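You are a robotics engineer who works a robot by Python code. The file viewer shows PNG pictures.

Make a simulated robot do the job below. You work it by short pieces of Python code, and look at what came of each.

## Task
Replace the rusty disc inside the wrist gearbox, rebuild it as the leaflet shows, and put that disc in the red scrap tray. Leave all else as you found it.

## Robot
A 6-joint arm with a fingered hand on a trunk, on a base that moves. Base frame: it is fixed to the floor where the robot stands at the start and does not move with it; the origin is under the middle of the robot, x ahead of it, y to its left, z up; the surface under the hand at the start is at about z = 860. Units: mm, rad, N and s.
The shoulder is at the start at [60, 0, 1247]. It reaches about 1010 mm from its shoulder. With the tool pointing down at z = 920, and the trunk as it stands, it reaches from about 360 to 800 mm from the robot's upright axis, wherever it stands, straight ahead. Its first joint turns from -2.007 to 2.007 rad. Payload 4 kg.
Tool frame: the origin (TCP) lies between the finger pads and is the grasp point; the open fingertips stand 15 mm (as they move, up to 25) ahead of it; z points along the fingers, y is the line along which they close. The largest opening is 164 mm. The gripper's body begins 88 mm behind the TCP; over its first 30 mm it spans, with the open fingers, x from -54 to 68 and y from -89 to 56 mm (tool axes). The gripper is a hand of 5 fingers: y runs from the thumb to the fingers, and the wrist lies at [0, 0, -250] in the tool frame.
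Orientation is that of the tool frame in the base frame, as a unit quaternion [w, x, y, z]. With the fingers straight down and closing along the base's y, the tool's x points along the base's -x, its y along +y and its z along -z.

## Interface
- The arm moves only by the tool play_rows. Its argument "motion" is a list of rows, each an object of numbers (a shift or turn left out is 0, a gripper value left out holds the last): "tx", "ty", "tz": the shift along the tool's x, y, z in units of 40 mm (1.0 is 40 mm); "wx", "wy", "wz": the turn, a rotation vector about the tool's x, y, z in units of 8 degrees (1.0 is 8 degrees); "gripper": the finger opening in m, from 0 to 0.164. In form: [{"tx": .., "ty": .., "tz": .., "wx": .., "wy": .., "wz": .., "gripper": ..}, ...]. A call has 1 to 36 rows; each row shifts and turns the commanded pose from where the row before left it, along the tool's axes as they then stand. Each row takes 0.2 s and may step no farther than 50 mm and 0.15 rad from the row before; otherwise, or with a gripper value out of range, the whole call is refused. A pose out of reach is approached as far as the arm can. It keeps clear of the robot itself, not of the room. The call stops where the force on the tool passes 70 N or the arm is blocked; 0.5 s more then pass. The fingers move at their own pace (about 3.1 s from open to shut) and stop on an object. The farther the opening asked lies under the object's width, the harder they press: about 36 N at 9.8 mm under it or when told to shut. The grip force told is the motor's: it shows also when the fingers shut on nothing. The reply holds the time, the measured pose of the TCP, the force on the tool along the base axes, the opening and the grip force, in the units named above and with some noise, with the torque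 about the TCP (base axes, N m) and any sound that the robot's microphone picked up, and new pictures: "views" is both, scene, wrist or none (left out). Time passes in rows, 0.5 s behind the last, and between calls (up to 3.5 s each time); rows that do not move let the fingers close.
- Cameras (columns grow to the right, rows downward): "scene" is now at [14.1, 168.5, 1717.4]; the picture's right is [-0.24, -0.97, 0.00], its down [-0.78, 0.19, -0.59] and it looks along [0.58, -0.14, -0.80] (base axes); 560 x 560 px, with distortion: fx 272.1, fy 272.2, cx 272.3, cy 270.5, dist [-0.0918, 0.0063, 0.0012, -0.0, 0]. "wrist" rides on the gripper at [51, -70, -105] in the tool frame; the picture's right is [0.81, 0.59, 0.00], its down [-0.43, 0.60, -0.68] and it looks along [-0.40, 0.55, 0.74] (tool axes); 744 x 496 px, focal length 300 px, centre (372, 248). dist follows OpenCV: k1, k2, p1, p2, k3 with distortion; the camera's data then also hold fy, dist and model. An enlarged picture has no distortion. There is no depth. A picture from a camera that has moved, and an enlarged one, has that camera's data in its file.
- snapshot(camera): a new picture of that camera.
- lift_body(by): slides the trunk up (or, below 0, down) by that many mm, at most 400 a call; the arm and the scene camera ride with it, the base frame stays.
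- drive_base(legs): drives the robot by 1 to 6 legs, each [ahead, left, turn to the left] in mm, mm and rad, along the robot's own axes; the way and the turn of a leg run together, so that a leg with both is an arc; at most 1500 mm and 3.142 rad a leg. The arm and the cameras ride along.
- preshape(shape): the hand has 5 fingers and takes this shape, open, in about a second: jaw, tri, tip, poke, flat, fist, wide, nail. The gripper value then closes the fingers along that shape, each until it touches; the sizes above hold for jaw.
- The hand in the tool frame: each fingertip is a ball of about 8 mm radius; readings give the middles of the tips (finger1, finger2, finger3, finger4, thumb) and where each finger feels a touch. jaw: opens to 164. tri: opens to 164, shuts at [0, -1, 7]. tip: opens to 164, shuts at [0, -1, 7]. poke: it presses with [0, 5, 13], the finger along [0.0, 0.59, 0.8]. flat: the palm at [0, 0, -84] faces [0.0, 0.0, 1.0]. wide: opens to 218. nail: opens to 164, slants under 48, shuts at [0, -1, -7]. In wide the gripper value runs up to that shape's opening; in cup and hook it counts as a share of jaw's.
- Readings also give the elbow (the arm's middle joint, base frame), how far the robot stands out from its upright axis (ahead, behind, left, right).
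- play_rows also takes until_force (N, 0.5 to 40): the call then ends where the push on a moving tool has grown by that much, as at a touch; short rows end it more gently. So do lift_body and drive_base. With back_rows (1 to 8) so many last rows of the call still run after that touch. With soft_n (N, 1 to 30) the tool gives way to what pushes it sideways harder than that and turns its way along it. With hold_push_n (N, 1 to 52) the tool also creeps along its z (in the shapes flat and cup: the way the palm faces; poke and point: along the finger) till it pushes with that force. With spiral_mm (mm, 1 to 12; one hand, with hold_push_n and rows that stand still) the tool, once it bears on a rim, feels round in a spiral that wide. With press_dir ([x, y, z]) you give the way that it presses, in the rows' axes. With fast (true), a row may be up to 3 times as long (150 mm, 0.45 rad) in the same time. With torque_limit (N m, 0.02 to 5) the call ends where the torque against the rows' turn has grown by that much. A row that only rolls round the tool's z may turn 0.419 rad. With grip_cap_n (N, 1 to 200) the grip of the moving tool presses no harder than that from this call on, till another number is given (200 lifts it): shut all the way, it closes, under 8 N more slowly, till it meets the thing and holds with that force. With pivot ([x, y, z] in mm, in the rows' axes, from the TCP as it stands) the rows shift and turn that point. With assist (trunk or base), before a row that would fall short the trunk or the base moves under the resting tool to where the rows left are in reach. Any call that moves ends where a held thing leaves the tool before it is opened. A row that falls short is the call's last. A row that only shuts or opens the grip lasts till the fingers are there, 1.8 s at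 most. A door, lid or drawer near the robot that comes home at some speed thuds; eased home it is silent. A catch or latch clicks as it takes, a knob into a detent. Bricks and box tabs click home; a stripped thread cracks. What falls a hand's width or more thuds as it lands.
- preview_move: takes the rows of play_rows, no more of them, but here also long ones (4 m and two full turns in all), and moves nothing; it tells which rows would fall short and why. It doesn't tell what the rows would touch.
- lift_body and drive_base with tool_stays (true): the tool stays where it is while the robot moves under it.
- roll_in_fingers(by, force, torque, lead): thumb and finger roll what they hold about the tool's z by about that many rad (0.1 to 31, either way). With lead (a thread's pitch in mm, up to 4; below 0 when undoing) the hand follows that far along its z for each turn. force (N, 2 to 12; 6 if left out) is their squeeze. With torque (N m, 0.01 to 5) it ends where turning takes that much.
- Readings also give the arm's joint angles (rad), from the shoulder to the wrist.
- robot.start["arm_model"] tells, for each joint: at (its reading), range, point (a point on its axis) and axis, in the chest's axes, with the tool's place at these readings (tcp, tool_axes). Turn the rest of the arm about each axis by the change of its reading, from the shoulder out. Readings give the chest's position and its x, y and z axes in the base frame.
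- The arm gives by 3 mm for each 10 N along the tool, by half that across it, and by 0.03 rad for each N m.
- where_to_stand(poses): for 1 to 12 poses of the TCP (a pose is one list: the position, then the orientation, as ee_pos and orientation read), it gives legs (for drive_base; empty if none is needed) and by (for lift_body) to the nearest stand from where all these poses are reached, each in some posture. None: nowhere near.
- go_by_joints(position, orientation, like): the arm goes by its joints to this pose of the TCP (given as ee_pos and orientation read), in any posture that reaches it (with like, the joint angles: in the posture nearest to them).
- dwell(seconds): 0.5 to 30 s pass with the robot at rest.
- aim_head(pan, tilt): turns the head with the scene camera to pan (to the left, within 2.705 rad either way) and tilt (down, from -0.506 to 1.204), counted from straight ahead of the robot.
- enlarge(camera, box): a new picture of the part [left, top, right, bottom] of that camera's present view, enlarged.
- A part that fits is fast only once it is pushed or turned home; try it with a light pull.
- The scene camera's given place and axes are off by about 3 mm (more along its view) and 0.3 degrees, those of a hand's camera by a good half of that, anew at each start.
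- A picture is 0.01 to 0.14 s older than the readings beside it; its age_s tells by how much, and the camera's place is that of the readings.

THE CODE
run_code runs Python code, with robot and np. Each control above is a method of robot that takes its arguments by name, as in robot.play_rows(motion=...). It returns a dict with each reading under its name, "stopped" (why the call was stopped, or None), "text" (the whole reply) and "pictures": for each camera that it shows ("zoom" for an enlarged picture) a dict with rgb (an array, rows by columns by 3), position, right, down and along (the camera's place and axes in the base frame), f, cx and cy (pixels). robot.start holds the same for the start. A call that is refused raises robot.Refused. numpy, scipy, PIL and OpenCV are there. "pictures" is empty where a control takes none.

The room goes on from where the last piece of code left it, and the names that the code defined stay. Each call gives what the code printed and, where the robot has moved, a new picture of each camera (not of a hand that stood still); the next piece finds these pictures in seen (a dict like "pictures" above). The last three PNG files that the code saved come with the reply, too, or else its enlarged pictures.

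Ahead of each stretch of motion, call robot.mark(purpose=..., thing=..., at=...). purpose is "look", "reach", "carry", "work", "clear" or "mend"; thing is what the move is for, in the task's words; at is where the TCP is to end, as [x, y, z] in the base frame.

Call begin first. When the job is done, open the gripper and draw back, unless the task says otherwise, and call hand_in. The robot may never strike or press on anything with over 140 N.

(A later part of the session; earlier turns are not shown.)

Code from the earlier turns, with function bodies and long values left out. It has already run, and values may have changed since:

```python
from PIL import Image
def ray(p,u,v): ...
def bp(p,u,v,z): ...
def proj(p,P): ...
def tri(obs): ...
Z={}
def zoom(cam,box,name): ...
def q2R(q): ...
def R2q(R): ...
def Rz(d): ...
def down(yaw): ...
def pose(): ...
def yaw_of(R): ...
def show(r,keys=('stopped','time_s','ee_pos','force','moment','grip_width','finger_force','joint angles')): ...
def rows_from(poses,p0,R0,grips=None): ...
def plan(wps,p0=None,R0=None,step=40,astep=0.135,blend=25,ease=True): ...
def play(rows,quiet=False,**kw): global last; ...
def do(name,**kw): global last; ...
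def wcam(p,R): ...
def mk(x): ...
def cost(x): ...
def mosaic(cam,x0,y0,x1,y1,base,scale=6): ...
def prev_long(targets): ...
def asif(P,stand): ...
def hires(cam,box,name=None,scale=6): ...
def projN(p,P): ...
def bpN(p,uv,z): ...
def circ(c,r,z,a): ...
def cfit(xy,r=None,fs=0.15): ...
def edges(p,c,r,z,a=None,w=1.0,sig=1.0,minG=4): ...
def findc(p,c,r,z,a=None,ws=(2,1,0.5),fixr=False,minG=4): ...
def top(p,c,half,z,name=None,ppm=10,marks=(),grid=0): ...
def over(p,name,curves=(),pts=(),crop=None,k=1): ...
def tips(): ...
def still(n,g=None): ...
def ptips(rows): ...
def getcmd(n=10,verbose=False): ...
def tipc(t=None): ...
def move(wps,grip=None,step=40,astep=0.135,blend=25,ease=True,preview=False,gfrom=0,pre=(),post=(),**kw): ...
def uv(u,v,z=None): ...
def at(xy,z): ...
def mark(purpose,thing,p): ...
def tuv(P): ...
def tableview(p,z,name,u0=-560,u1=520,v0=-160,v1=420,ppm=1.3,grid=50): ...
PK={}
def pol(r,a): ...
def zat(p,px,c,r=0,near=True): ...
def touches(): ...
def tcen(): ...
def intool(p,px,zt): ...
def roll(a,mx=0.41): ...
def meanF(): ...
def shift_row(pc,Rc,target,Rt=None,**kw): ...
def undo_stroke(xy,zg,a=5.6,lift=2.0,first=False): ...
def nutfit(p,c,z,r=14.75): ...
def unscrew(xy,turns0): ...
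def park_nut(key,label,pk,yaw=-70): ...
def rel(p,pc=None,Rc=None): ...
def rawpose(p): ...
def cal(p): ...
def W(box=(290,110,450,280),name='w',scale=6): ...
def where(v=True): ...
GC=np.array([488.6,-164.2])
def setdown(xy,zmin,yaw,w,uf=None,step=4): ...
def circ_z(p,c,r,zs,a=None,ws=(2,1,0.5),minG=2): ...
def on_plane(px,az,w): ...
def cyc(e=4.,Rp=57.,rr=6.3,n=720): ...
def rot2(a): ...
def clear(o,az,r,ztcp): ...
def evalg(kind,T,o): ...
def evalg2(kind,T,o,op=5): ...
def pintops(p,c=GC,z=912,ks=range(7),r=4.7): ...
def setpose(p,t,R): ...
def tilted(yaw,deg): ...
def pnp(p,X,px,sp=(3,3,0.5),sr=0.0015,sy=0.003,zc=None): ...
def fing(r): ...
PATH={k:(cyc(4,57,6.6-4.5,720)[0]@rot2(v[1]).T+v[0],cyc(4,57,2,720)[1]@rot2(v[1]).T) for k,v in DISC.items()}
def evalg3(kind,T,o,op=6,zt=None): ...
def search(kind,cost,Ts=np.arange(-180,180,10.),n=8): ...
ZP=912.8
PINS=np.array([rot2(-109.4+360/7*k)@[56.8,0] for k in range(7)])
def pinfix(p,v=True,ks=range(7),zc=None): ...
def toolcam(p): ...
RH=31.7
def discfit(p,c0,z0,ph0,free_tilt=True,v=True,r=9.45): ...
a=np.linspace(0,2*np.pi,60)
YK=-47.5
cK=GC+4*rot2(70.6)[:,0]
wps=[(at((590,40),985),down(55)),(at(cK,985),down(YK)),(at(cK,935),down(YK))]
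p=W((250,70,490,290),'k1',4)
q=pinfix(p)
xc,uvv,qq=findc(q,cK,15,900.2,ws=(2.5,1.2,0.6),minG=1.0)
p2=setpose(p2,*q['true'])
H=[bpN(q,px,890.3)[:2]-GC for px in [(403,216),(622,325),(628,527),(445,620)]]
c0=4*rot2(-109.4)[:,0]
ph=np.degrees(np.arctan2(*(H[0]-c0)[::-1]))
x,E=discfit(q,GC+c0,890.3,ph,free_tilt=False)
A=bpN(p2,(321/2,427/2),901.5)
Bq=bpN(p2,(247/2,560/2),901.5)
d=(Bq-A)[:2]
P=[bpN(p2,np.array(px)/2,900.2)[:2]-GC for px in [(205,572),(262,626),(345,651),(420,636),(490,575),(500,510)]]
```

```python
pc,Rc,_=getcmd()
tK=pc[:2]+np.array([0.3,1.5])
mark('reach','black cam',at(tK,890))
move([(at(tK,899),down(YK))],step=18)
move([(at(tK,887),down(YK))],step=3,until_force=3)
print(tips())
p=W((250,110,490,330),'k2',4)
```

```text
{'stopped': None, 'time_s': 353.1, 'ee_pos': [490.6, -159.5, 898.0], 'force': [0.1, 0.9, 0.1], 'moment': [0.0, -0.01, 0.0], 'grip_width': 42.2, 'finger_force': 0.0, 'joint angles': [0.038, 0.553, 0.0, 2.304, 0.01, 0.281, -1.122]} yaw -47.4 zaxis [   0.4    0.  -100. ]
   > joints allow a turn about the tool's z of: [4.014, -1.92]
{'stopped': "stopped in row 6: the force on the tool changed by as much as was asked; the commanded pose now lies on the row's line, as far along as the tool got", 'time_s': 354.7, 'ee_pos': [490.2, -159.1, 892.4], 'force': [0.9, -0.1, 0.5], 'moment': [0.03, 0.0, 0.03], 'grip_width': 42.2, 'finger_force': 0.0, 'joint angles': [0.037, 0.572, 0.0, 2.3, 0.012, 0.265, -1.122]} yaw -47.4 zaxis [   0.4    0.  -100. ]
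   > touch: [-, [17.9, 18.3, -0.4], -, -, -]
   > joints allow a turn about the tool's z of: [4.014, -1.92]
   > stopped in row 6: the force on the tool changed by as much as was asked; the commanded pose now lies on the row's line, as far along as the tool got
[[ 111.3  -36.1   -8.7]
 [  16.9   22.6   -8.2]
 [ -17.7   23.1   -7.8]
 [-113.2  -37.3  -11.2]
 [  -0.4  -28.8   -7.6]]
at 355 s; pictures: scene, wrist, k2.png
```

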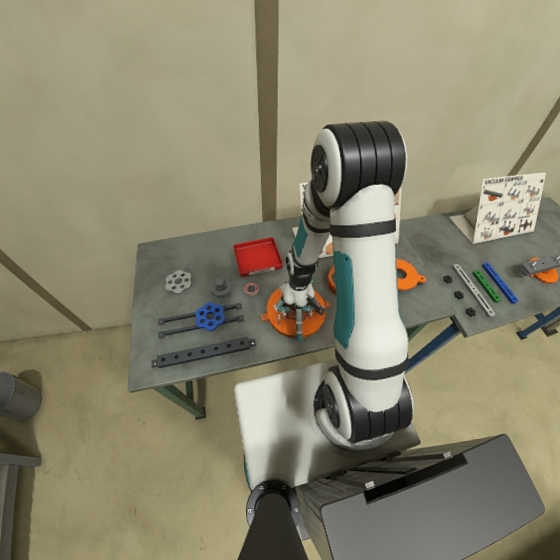

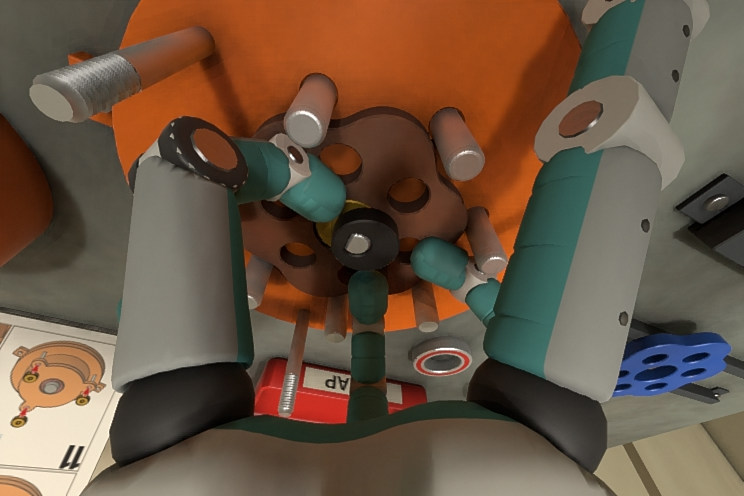

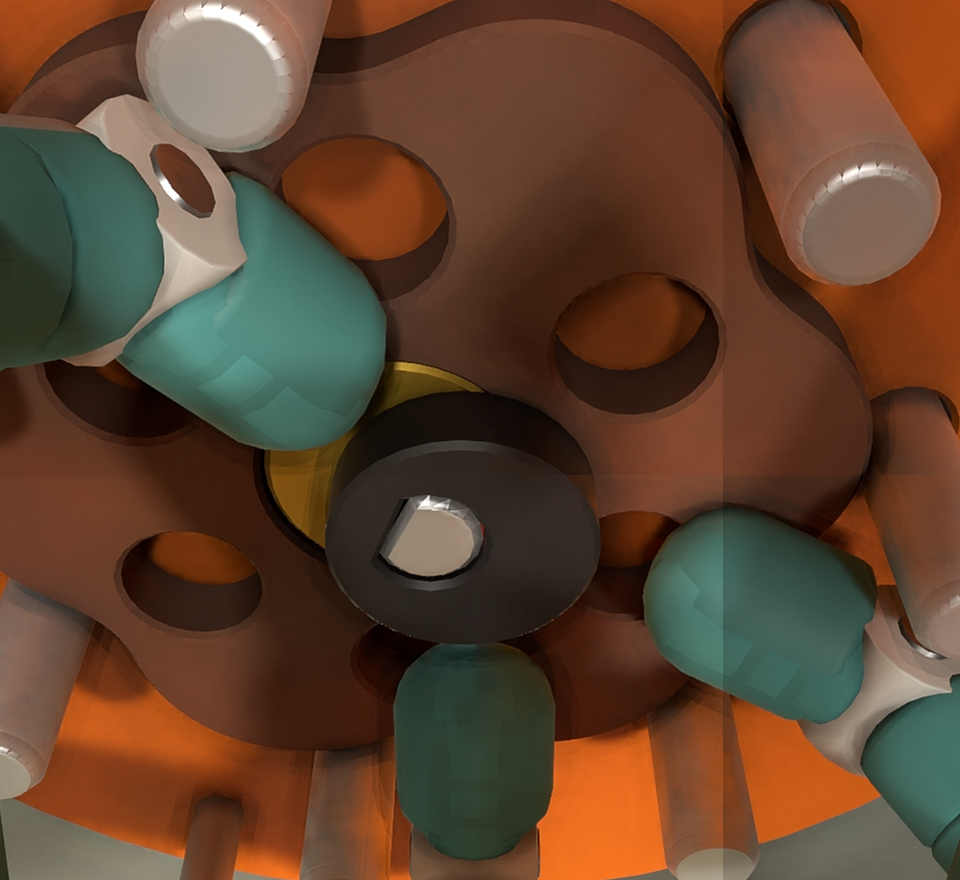

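```python
tp=toolcam(Z['k2'])
xc,uvv,qq=findc(tp,(0,0),15,908.5,ws=(3,1.5,0.6),minG=1.0);print('cam in tool',xc,qq)
mark('reach','black cam',at(tK,891))
play([{'gripper':0.0}]+still(3),grip_cap_n=7,hold_push_n=3)
print(tips())
p=W((310,170,430,300),'k3',6)
```

```text
cam in tool [ 0.74 -0.05 15.23] (114, 117, 0.059)
{'stopped': None, 'time_s': 356.8, 'ee_pos': [490.1, -157.9, 890.9], 'force': [0.6, -0.3, 3.1], 'moment': [0.01, 0.02, 0.01], 'grip_width': 27.7, 'finger_force': 6.4, 'joint angles': [0.038, 0.574, 0.0, 2.299, 0.01, 0.264, -1.122]} yaw -47.4 zaxis [   0.4    0.  -100. ]
   > mean force: [0.51, 0.16, 2.47]
   > touch: [[95.3, -30.2, 8.7], [8.3, 11.0, -7.2], [-10.1, 13.6, -6.8], -, [0.5, -17.5, -6.8]]
   > joints allow a turn about the tool's z of: [4.014, -1.92]
[[ 96.2 -31.4   1.4]
 [ 12.6  17.6  -7.9]
 [-11.3  16.8  -8.5]
 [-96.8 -30.6   1.3]
 [  0.  -21.2  -8.3]]
at 357 s; pictures: scene, wrist, k3.png
```

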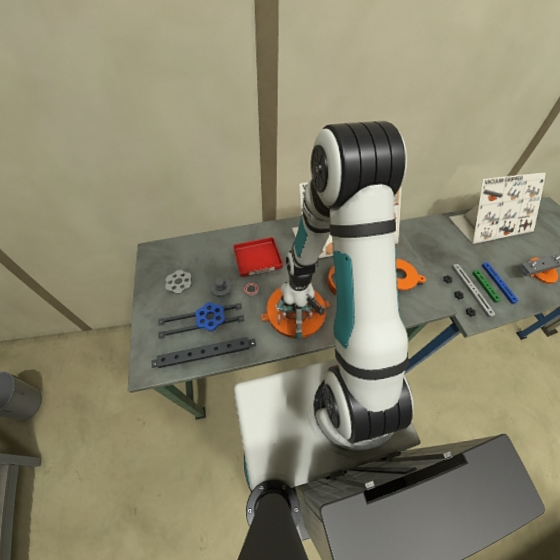

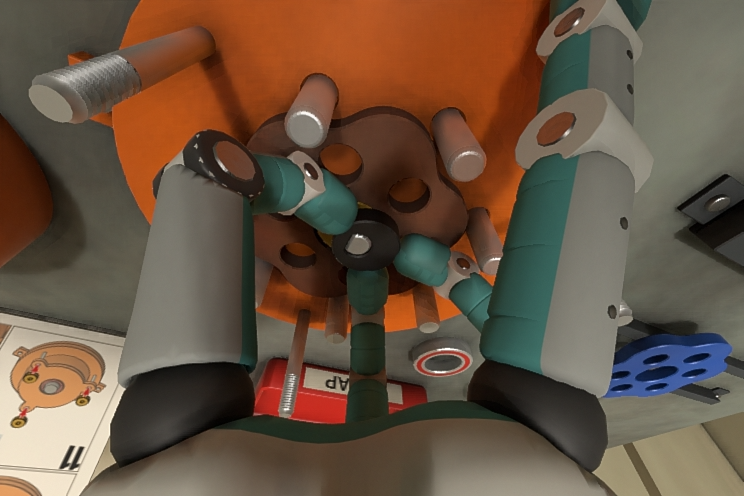

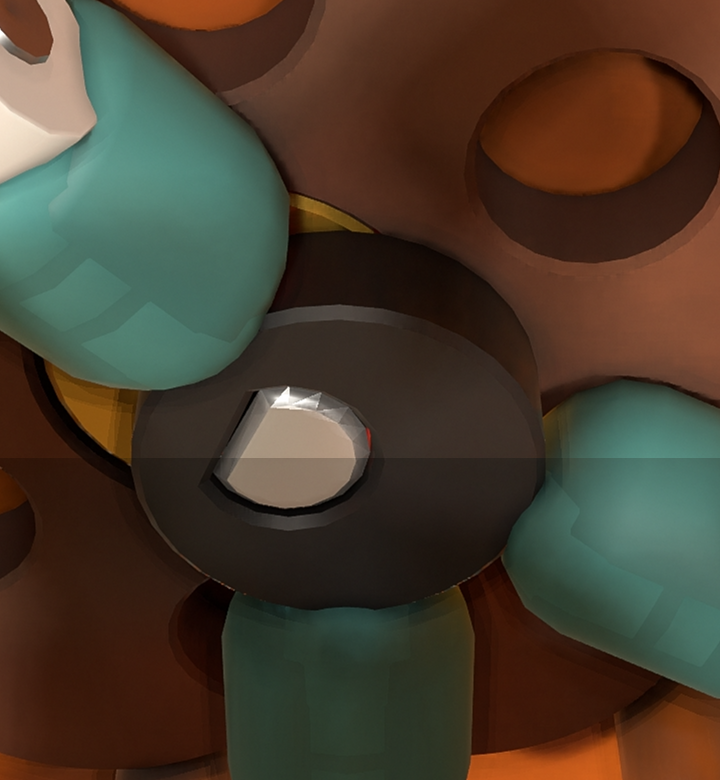

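```python
pc,Rc,_=getcmd(verbose=True); gK=pc.copy()
mark('carry','black cam',pc+[0,0,26])
move([(pc+[0,0,26],down(YK))],step=7)
print(tips())
p=W((310,150,430,300),'k4',6)
```

```text
cmd [ 490.58 -159.43  889.87] yaw -47.44 z [  -0.01   -0.08 -100.  ] rms 0.28 10
{'stopped': None, 'time_s': 358.3, 'ee_pos': [489.8, -158.9, 916.5], 'force': [-0.3, -0.3, 0.1], 'moment': [-0.04, 0.02, 0.03], 'grip_width': 26.6, 'finger_force': 4.9, 'joint angles': [0.037, 0.501, 0.0, 2.316, 0.005, 0.323, -1.117]} yaw -47.4 zaxis [   0.3    0.1 -100. ]
   > touch: [-, [8.4, 12.3, -8.1], [-9.7, 10.7, -8.1], -, [-0.6, -15.6, -8.0]]
   > joints allow a turn about the tool's z of: [4.014, -1.92]
[[ 92.  -30.4   2.6]
 [ 12.6  17.6  -7.9]
 [-12.1  15.8  -7.7]
 [-96.8 -30.6   1.3]
 [ -0.2 -22.   -7.8]]
at 358 s; pictures: scene, wrist, k4.png
```

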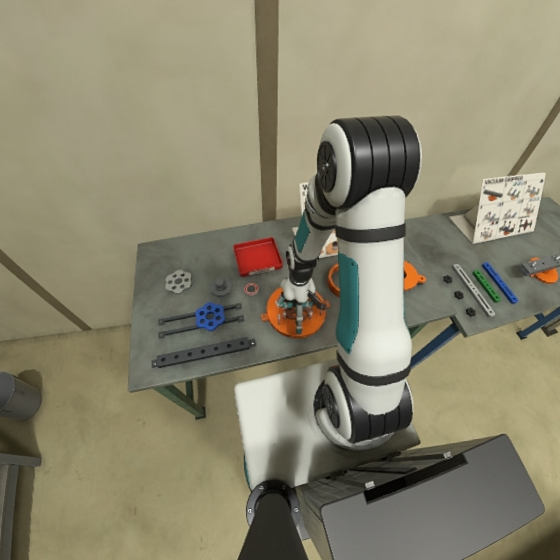

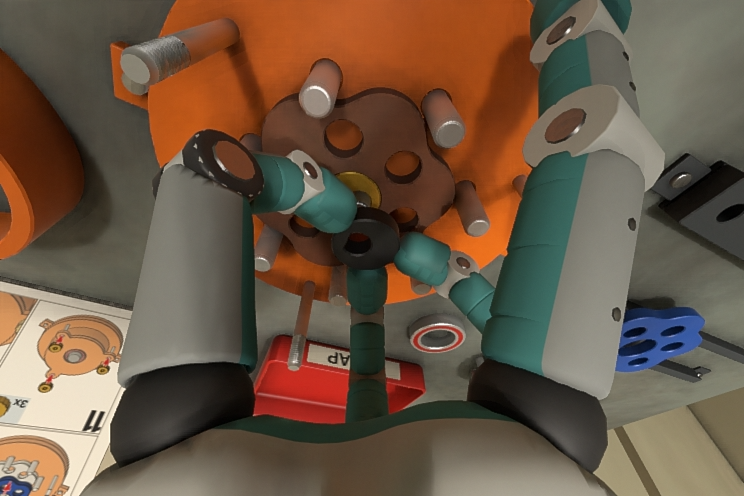

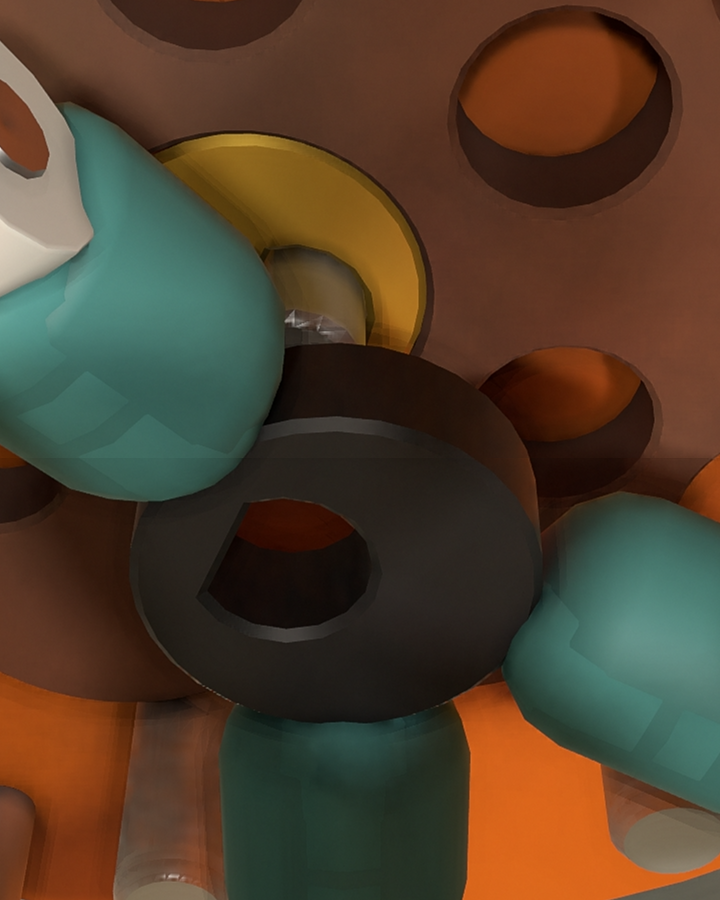

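```python
ps=Z['s_rails']
print([np.round(tuv(bpN(ps,px,880)),1) for px in [(423,371),(369,384),(314,395),(258,408),(201,421),(144,434),(86,447)]])
tC=uv(246,-81)[:2];print(tC)
mark('carry','black cam',at(tC,880))
wps=[(at(gK[:2],978),down(YK)),(at(tC,968),down(YK)),(at(tC,897),down(YK))]
move(wps,preview=True)
move(wps,step=38,blend=18)
p=W((250,110,490,330),'k5',4)
```

```text
[array([201.9, -78.4]), array([243.8, -78.7]), array([285.6, -77.4]), array([327.8, -77.4]), array([370.1, -77.3]), array([411.8, -77.1]), array([453.7, -76.8])]
[493.97  94.52]
11 every row is in reach
fingertips at the last pose, as now bent (base frame): [[410.0, 142.0, 895.0], [498.0, 115.0, 906.0], [514.0, 97.0, 906.0], [537.0, 2.0, 896.0], [478.0, 80.0, 906.0]]
{'stopped': None, 'time_s': 361.0, 'ee_pos': [493.9, 95.0, 895.4], 'force': [-0.2, 1.0, 0.3], 'moment': [0.03, -0.01, 0.04], 'grip_width': 26.3, 'finger_force': 4.9, 'joint angles': [-0.665, 0.562, 0.0, 2.299, -0.005, 0.283, -0.403]} yaw -47.5 zaxis [  -0.4   -0.5 -100. ]
   > touch: [-, [6.0, 12.5, -8.3], [-8.9, 11.0, -7.3], -, [-0.7, -15.9, -8.0]]
   > joints allow a turn about the tool's z of: [3.316, -2.618]
at 361 s; pictures: scene, wrist, k5.png
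```

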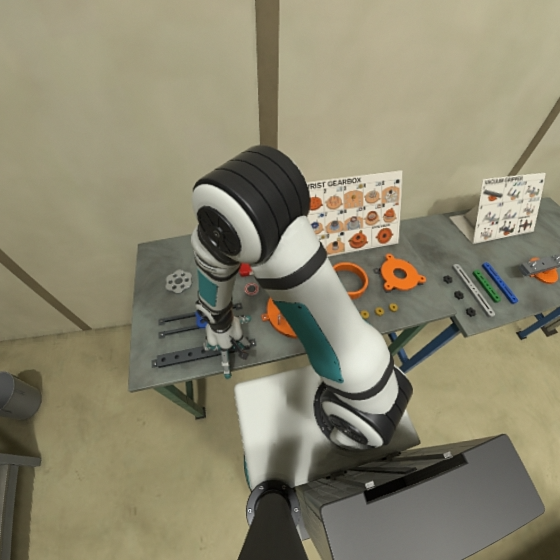

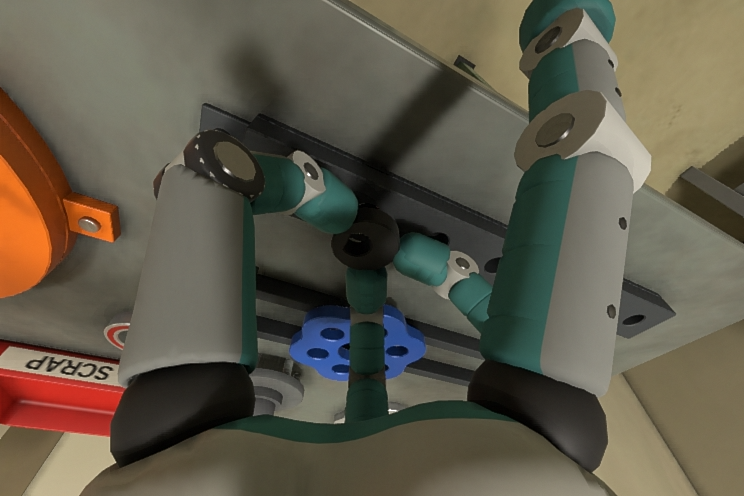

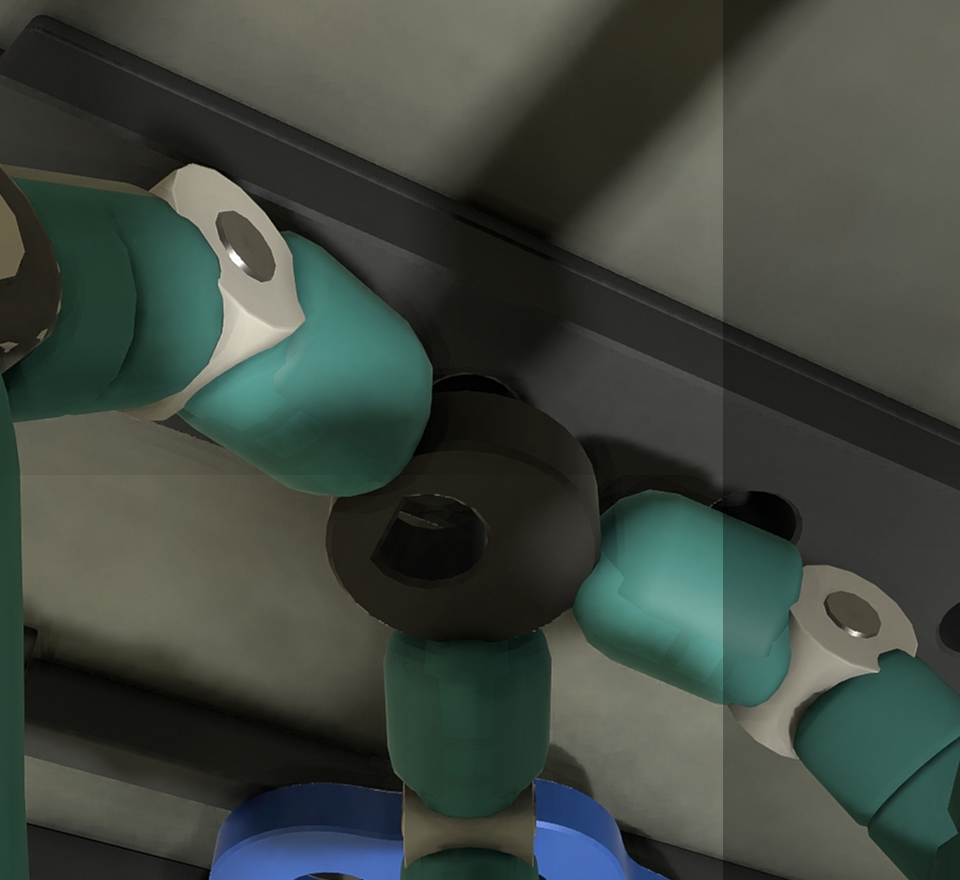

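```python
p=Z['k5']
for z in (876,880,884):
    print(z,[np.round(tuv(bpN(p,px,z)),1) for px in [(0,78),(450,268),(958,490),(755,520),(470,400),(200,432),(270,468)]])
print('bottom',[np.round(tuv(bpN(p,px,860)),1) for px in [(45,17),(500,215),(958,428)]])
print('tcp',tuv(p['true'][0]))
tp=toolcam(p)
xc,uvv,qq=findc(tp,(0,0),15,908,ws=(3,1.5,0.6),minG=0.5);print('cam in tool',xc,qq)
tp=toolcam(Z['k4'])
xc,uvv,qq=findc(tp,(0,0),15,908,ws=(3,1.5,0.6),minG=0.5);print('cam in tool',xc,qq)
```

```text
876 [array([185.7, -96.2]), array([237.3, -96.6]), array([313.2, -96.1]), array([291.5, -79.6]), array([247.4, -80.6]), array([217.8, -60.7]), array([227.9, -58.9])]
880 [array([186.5, -98.3]), array([236.5, -98.6]), array([310. , -98.2]), array([289. , -82.2]), array([246.3, -83.2]), array([217.6, -63.9]), array([227.4, -62.2])]
884 [array([ 187.4, -100.4]), array([ 235.7, -100.7]), array([ 306.8, -100.3]), array([286.5, -84.8]), array([245.1, -85.8]), array([217.4, -67.1]), array([226.9, -65.5])]
bottom [array([185.8, -97.2]), array([243.2, -97.9]), array([318.2, -97. ])]
tcp [247.59 -80.68]
cam in tool [ 0.9   0.32 15.18] (91, 104, 0.138)
cam in tool [ 0.7   0.11 15.25] (100, 108, 0.106)
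at 361 s; pictures: none, as the robot has not moved
```

```python
move([(at(tC,884),down(YK)),(at(tC,874),down(YK))],step=4,blend=0,until_force=2)
print(tips())
p=W((310,150,430,300),'k6',6)
tp=toolcam(p)
xc,uvv,qq=findc(tp,(0,0),15,908,ws=(3,1.5,0.6),minG=0.5);print('cam in tool',xc,qq)
```

```text
{'stopped': "stopped in row 7: the force on the tool changed by as much as was asked; the commanded pose now lies on the row's line, as far along as the tool got", 'time_s': 362.9, 'ee_pos': [494.0, 95.2, 878.5], 'force': [0.4, 0.4, -0.2], 'moment': [0.03, -0.04, 0.02], 'grip_width': 27.3, 'finger_force': 5.7, 'joint angles': [-0.665, 0.613, 0.0, 2.286, -0.002, 0.244, -0.407]} yaw -47.4 zaxis [  -0.3   -0.3 -100. ]
   > touch: [-, [9.8, 14.4, -4.7], [-9.0, 10.9, -8.0], -, [0.2, -15.3, -8.4]]
   > joints allow a turn about the tool's z of: [3.316, -2.618]
   > stopped in row 7: the force on the tool changed by as much as was asked; the commanded pose now lies on the row's line, as far along as the tool got
[[ 91.3 -29.8   4.1]
 [ 12.6  17.6  -7.9]
 [-13.1  15.5  -8.4]
 [-99.2 -33.3  -0.2]
 [ -0.2 -22.   -7.8]]
cam in tool [ 1.52  1.26 14.86] (85, 102, 0.101)
at 363 s; pictures: scene, wrist, k6.png
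```

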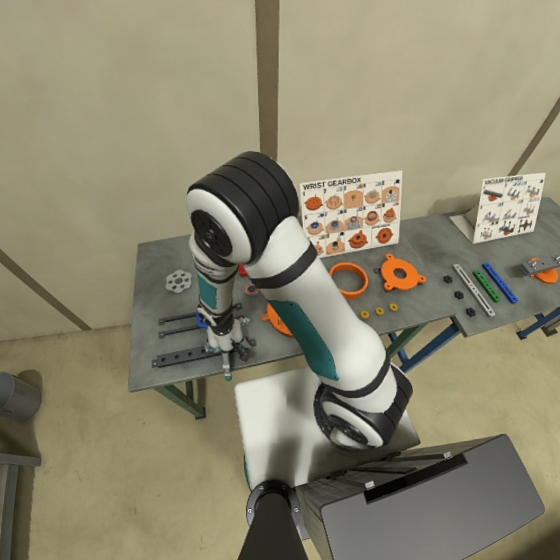

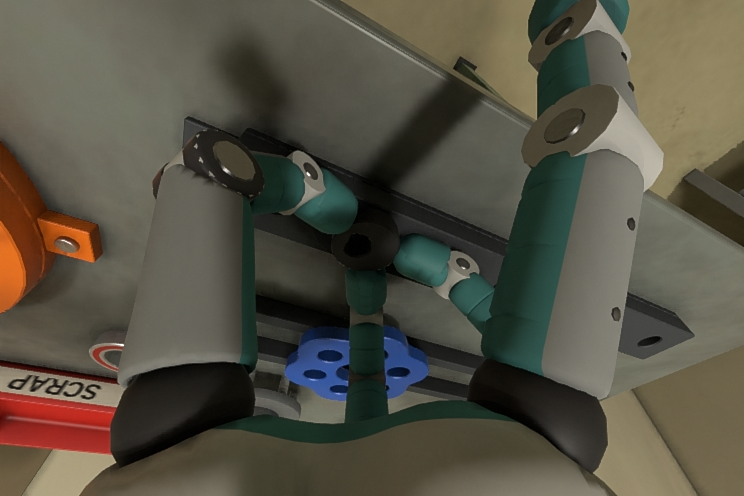

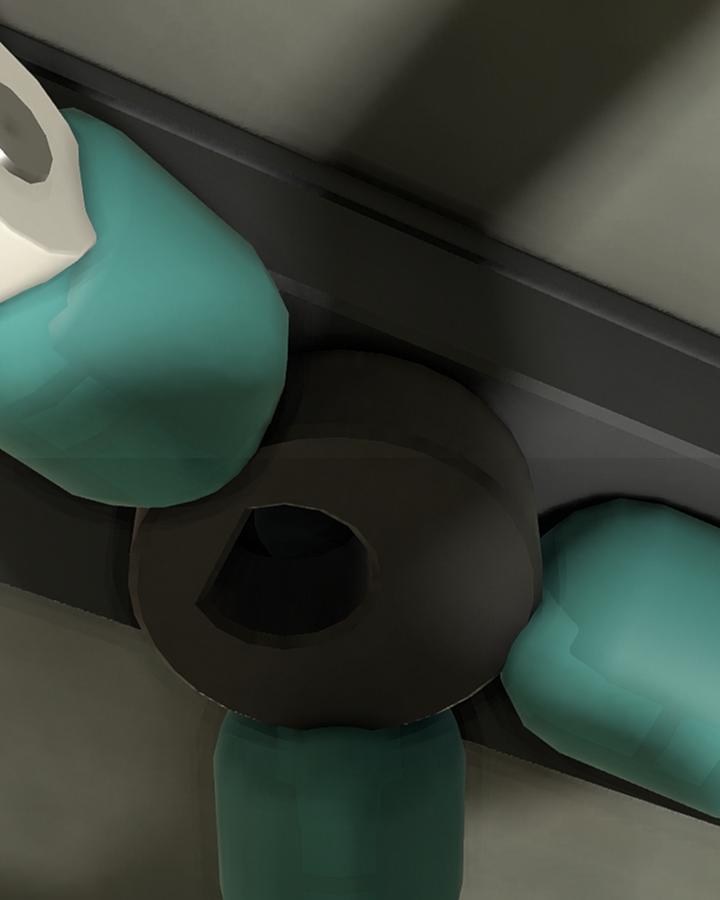

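```python
pc,Rc,_=getcmd(verbose=True)
PK['cam']=(pc.copy(),YK)
mark('clear','black cam',pc+[0,0,70])
play([{'gripper':0.042}])
p=W((310,150,430,300),'k7',6)
tp=toolcam(p)
xc,uvv,qq=findc(tp,(0,0),15,908.5,ws=(3,1.5,0.6),minG=0.5);print('cam in tool',xc,qq)
move([(pc+[0,0,75],down(YK))])
p=W((250,40,490,260),'k8',4)
do('preshape',shape='tri')
```

```text
cmd [493.77  94.68 879.08] yaw -47.44 z [  -0.08    0.19 -100.  ] rms 0.27 10
{'stopped': None, 'time_s': 364.8, 'ee_pos': [493.8, 95.0, 878.2], 'force': [0.4, -0.2, -0.7], 'moment': [0.02, -0.01, 0.0], 'grip_width': 40.1, 'finger_force': 0.1, 'joint angles': [-0.665, 0.613, 0.0, 2.286, -0.005, 0.246, -0.405]} yaw -47.4 zaxis [  -0.3   -0.3 -100. ]
   > mean force: [0.04, -0.03, 0.69]
   > joints allow a turn about the tool's z of: [3.316, -2.618]
cam in tool [ 1.06 -0.03 15.3 ] (111, 116, 0.108)
{'stopped': None, 'time_s': 365.9, 'ee_pos': [494.6, 95.2, 953.7], 'force': [0.0, -0.5, -0.2], 'moment': [0.0, 0.03, -0.01], 'grip_width': 41.3, 'finger_force': 0.1, 'joint angles': [-0.665, 0.389, 0.0, 2.334, -0.003, 0.422, -0.407]} yaw -47.4 zaxis [  -0.3   -0.3 -100. ]
   > joints allow a turn about the tool's z of: [3.316, -2.618]
{'stopped': None, 'time_s': 366.8, 'ee_pos': [494.7, 95.1, 953.3], 'force': [0.5, 0.4, -0.8], 'moment': [0.0, 0.03, 0.02], 'grip_width': 156.4, 'finger_force': 0.1, 'joint angles': [-0.665, 0.389, 0.0, 2.332, -0.003, 0.422, -0.407]} yaw -47.4 zaxis [  -0.3   -0.3 -100. ]
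at 367 s; pictures: scene, wrist, k7.png, k8.png
```

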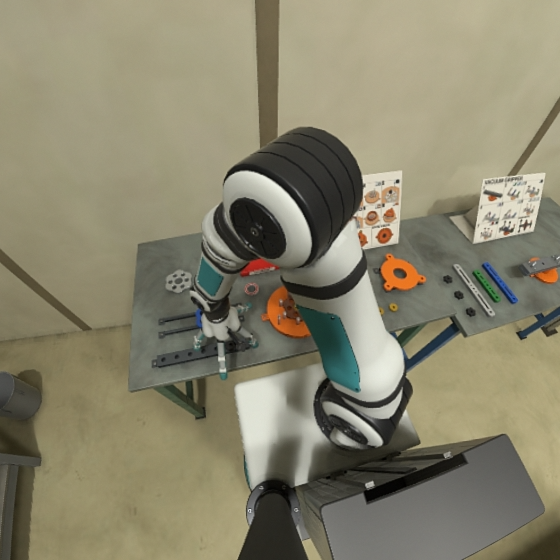

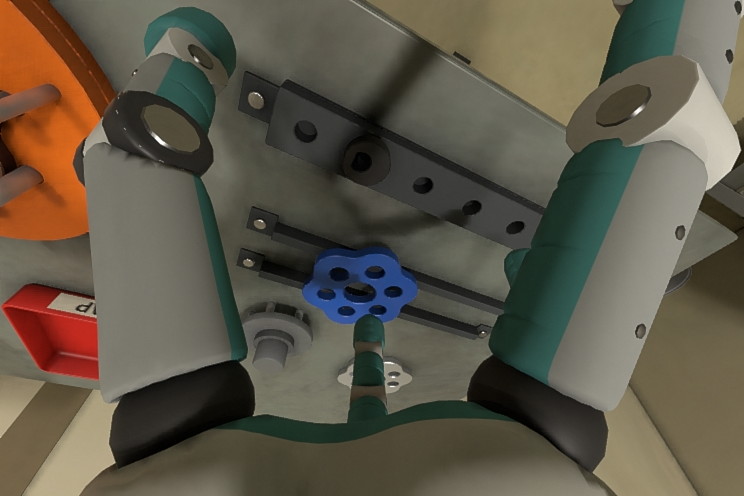

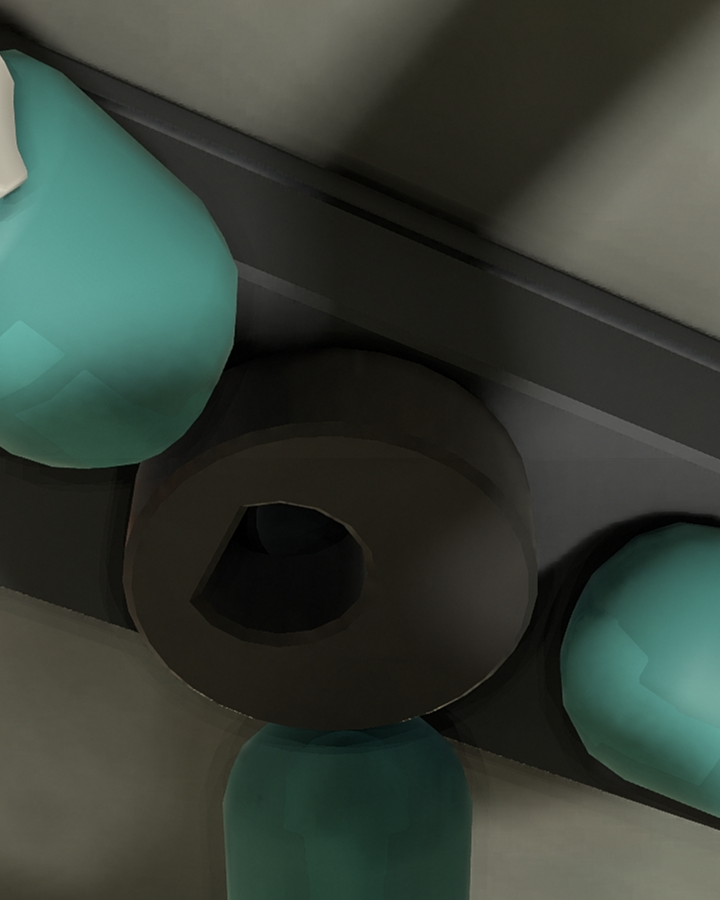

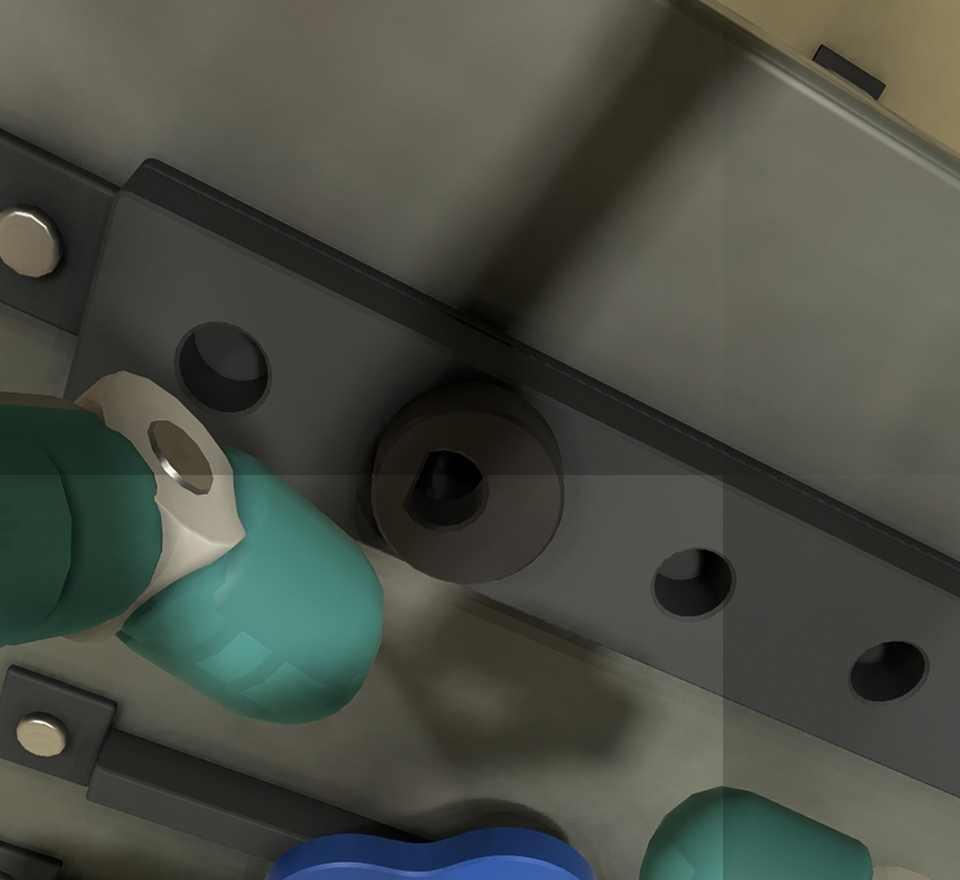

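```python
q=pinfix(Z['k1'])
P,N=PATH['low']
over(q,'ov1',curves=[np.c_[P+GC,np.full(len(P),890.0)]]+[np.c_[GC+PINS[k]+5*np.c_[np.cos(a),np.sin(a)],np.full(len(a),ZP)] for k in range(7)])
for T,o in ((-34.4,(-6.2,1.0)),(15.4,(-3.9,-4.8))):
    rs,ang,cl,fr=evalg3('low',T,np.array(o),op=6,zt=894);print(T,rs,ang,cl.T,fr)
x,E=discfit(q,GC+[-0.5,-4],890,-170,free_tilt=False)
print(RH, x[:2]-GC)
```

```text
pinfix n=5 rms 0.11 [ 489.09 -161.78  934.22] rel [0.49 2.42] yaw -47.35 tilt [-0.12  0.55] moved [-0.65 -0.97 -0.91]
-34.4 [63.44 51.21 51.2 ] [-16.51  17.14  14.33] [[ 5.58  3.41  3.45 11.41 15.86]
 [12.2   4.4  40.45 60.9  25.45]] [4.5 4.5 4.5]
15.4 [54.64 56.84 55.54] [-24.4    1.2    9.74] [[ 2.34  2.48  5.03 11.35 16.86]
 [29.92 57.66  0.97  1.32 43.09]] [4.5 4.5 4.5]
disc [ 488.52 -168.28  889.52 -170.06   -0.     -0.  ] n [(0, 64), (1, 38), (3, 50), (4, 50), (5, 70)] rms 0.03
31.7 [-0.08 -4.08]
at 367 s; pictures: ov1.png
```

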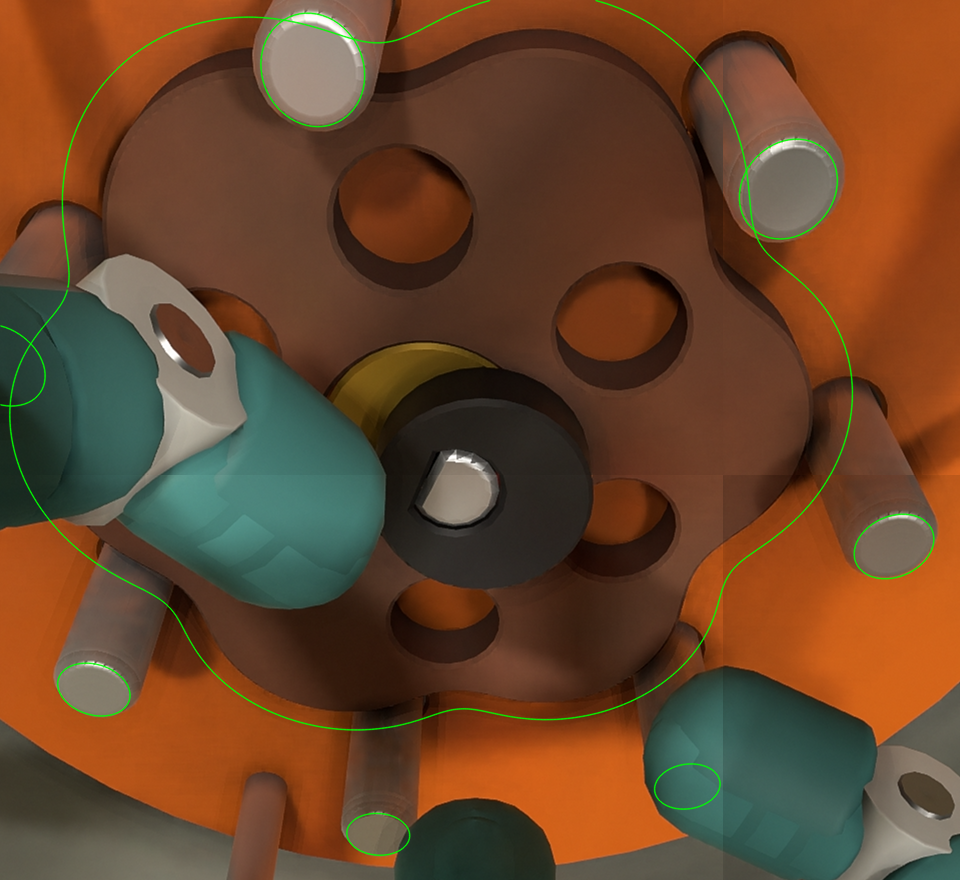

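```python
YL=55.5; tL=GC+np.array([-6.4,1.3])
mark('reach','rusty disc',at(tL,894))
wps=[(at((492,60),985),down(-35)),(at(tL,988),down(YL)),(at(tL,935),down(YL))]
move(wps,grip=120,preview=True)
move(wps,grip=120,step=35,blend=15)
print(tips())
p=W((220,40,530,330),'r1',4)
q=pinfix(p)
x,E=discfit(q,GC+[-0.5,-4],890,-170,free_tilt=False);print(x[:2]-GC)
```

```text
16 every row is in reach
fingertips at the last pose, as now bent (base frame): [[449.0, -276.0, 946.0], [392.0, -164.0, 929.0], [451.0, -79.0, 928.0], [574.0, -93.0, 943.0], [556.0, -214.0, 928.0]]
{'stopped': None, 'time_s': 370.7, 'ee_pos': [481.6, -163.0, 935.1], 'force': [0.3, -0.9, 0.3], 'moment': [0.01, -0.02, 0.03], 'grip_width': 120.1, 'finger_force': 0.0, 'joint angles': [0.054, 0.433, 0.0, 2.347, 0.01, 0.361, -2.934]} yaw 55.4 zaxis [  -0.     0.4 -100. ]
   > joints allow a turn about the tool's z of: [5.934, 0.0]
[[ 113.6  -36.5  -11.4]
 [  39.6   54.5    7.1]
 [ -40.4   55.     6.9]
 [-111.9  -37.1  -11.6]
 [   0.2  -68.     7.1]]
pinfix n=6 rms 0.15 [ 481.94 -163.58  935.59] rel [-6.66  0.62] yaw 55.38 tilt [-0.08  0.27] moved [ 0.07 -1.54 -1.61]
disc [ 487.33 -166.37  886.24 -170.04   -0.     -0.  ] n [(0, 38), (1, 52), (2, 58), (3, 36), (4, 41), (5, 38), (6, 49)] rms 0.13
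[-1.27 -2.17]
at 371 s; pictures: scene, wrist, r1.png
```

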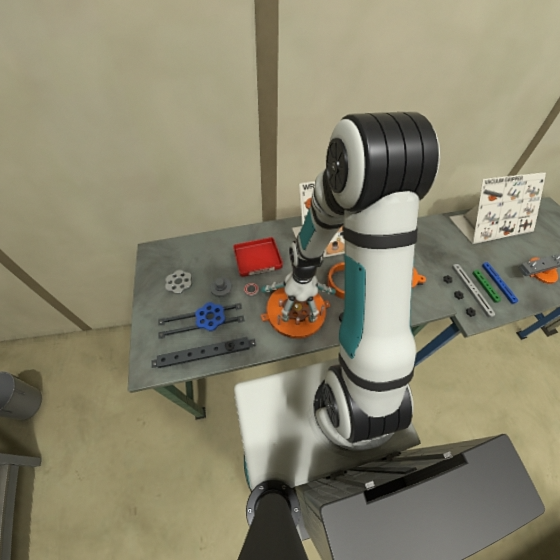

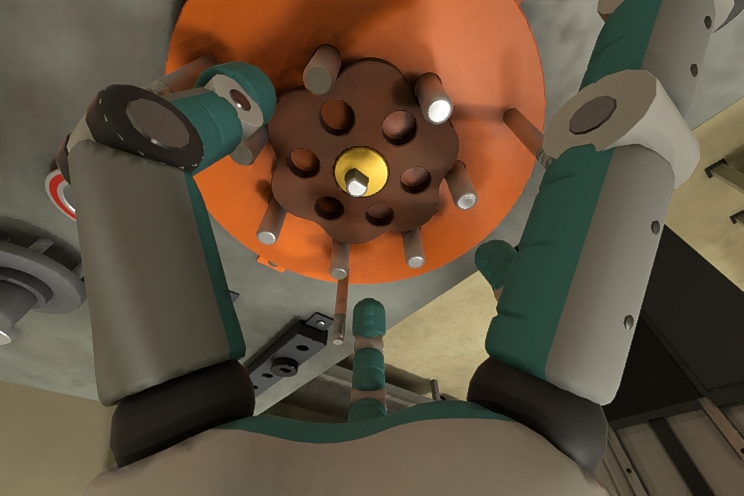

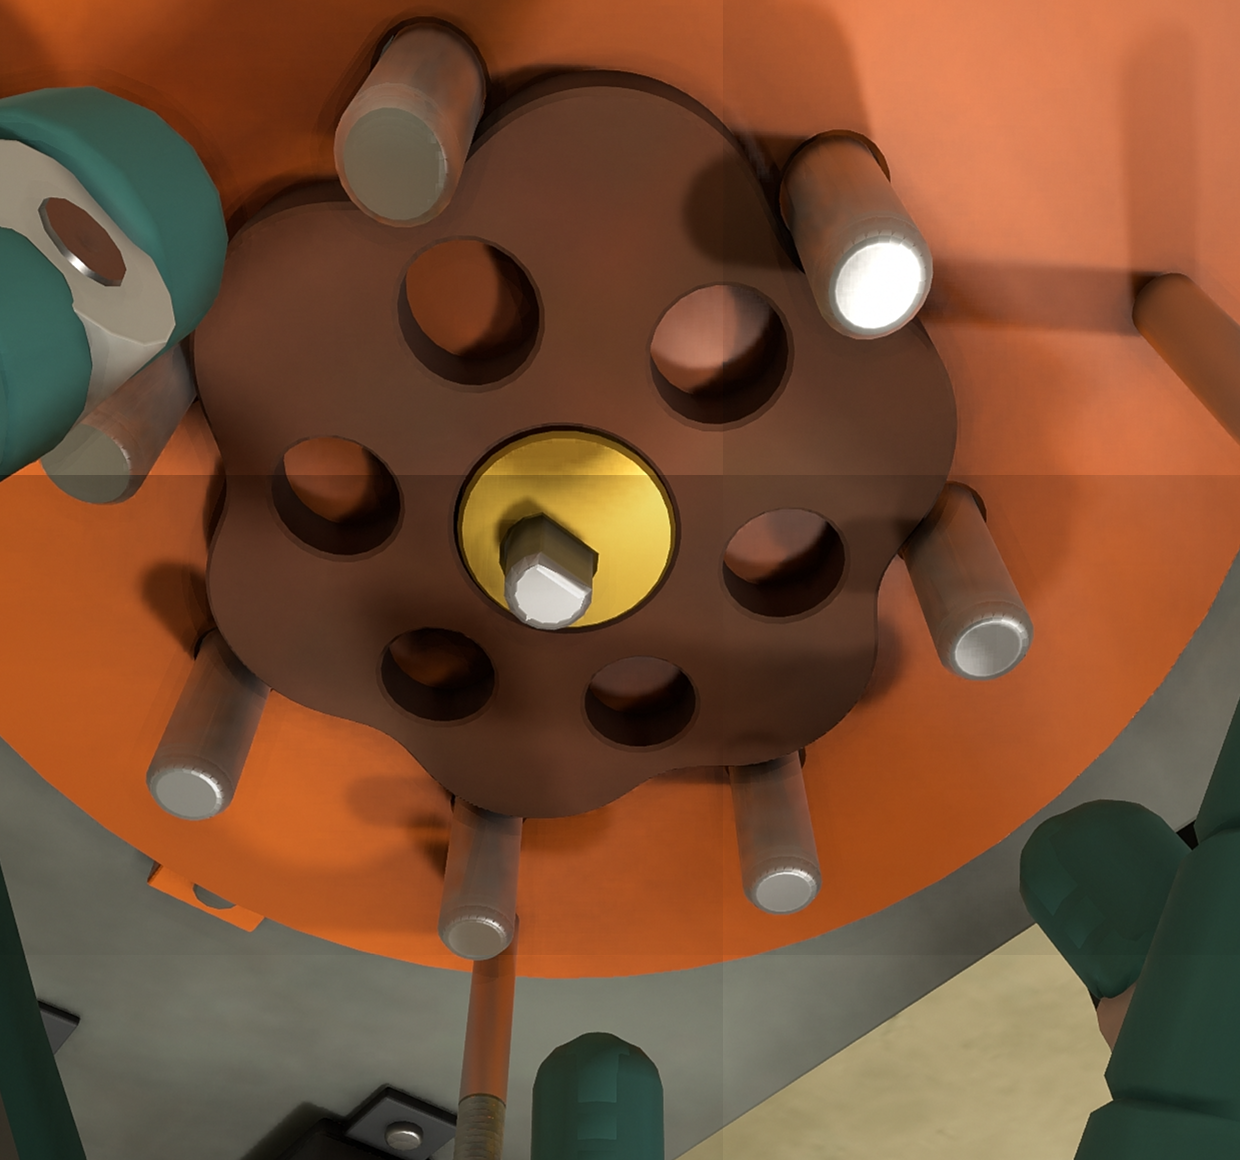

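```python
pc,Rc,_=getcmd(verbose=True)
tL=pc[:2]+[0.3,0.3]
move([(at(tL,903),down(YL))],step=14)
move([(at(tL,889),down(YL))],step=3,until_force=4)
print(tips())
p=W((220,60,530,350),'r2',4)
q=pinfix(p)
```

```text
cmd [ 482.05 -162.88  934.81] yaw 55.45 z [   0.09    0.07 -100.  ] rms 0.27 10
{'stopped': None, 'time_s': 371.9, 'ee_pos': [482.7, -162.4, 903.4], 'force': [0.2, 0.3, 0.4], 'moment': [0.01, 0.01, 0.01], 'grip_width': 120.1, 'finger_force': 0.0, 'joint angles': [0.054, 0.532, 0.0, 2.325, 0.012, 0.284, -2.934]} yaw 55.4 zaxis [   0.2    0.1 -100. ]
   > joints allow a turn about the tool's z of: [5.934, 0.0]
{'stopped': "stopped in row 5: the force on the tool changed by as much as was asked; the commanded pose now lies on the row's line, as far along as the tool got", 'time_s': 373.4, 'ee_pos': [481.4, -162.5, 897.6], 'force': [0.4, -0.3, -0.1], 'moment': [-0.04, -0.02, 0.0], 'grip_width': 120.2, 'finger_force': 0.1, 'joint angles': [0.054, 0.55, 0.0, 2.321, 0.014, 0.271, -2.936]} yaw 55.4 zaxis [   0.    0. -100.]
   > joints allow a turn about the tool's z of: [5.934, 0.0]
   > stopped in row 5: the force on the tool changed by as much as was asked; the commanded pose now lies on the row's line, as far along as the tool got
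[[ 113.6  -36.5  -11.4]
 [  39.6   54.5    7.1]
 [ -40.4   55.     6.9]
 [-111.9  -37.1  -11.6]
 [   0.2  -68.     7.1]]
pinfix n=6 rms 0.16 [ 482.38 -163.99  897.23] rel [-6.22  0.21] yaw 55.34 tilt [0.05 0.25] moved [ 1.41 -1.45 -0.32]
at 373 s; pictures: scene, wrist, r2.png
```

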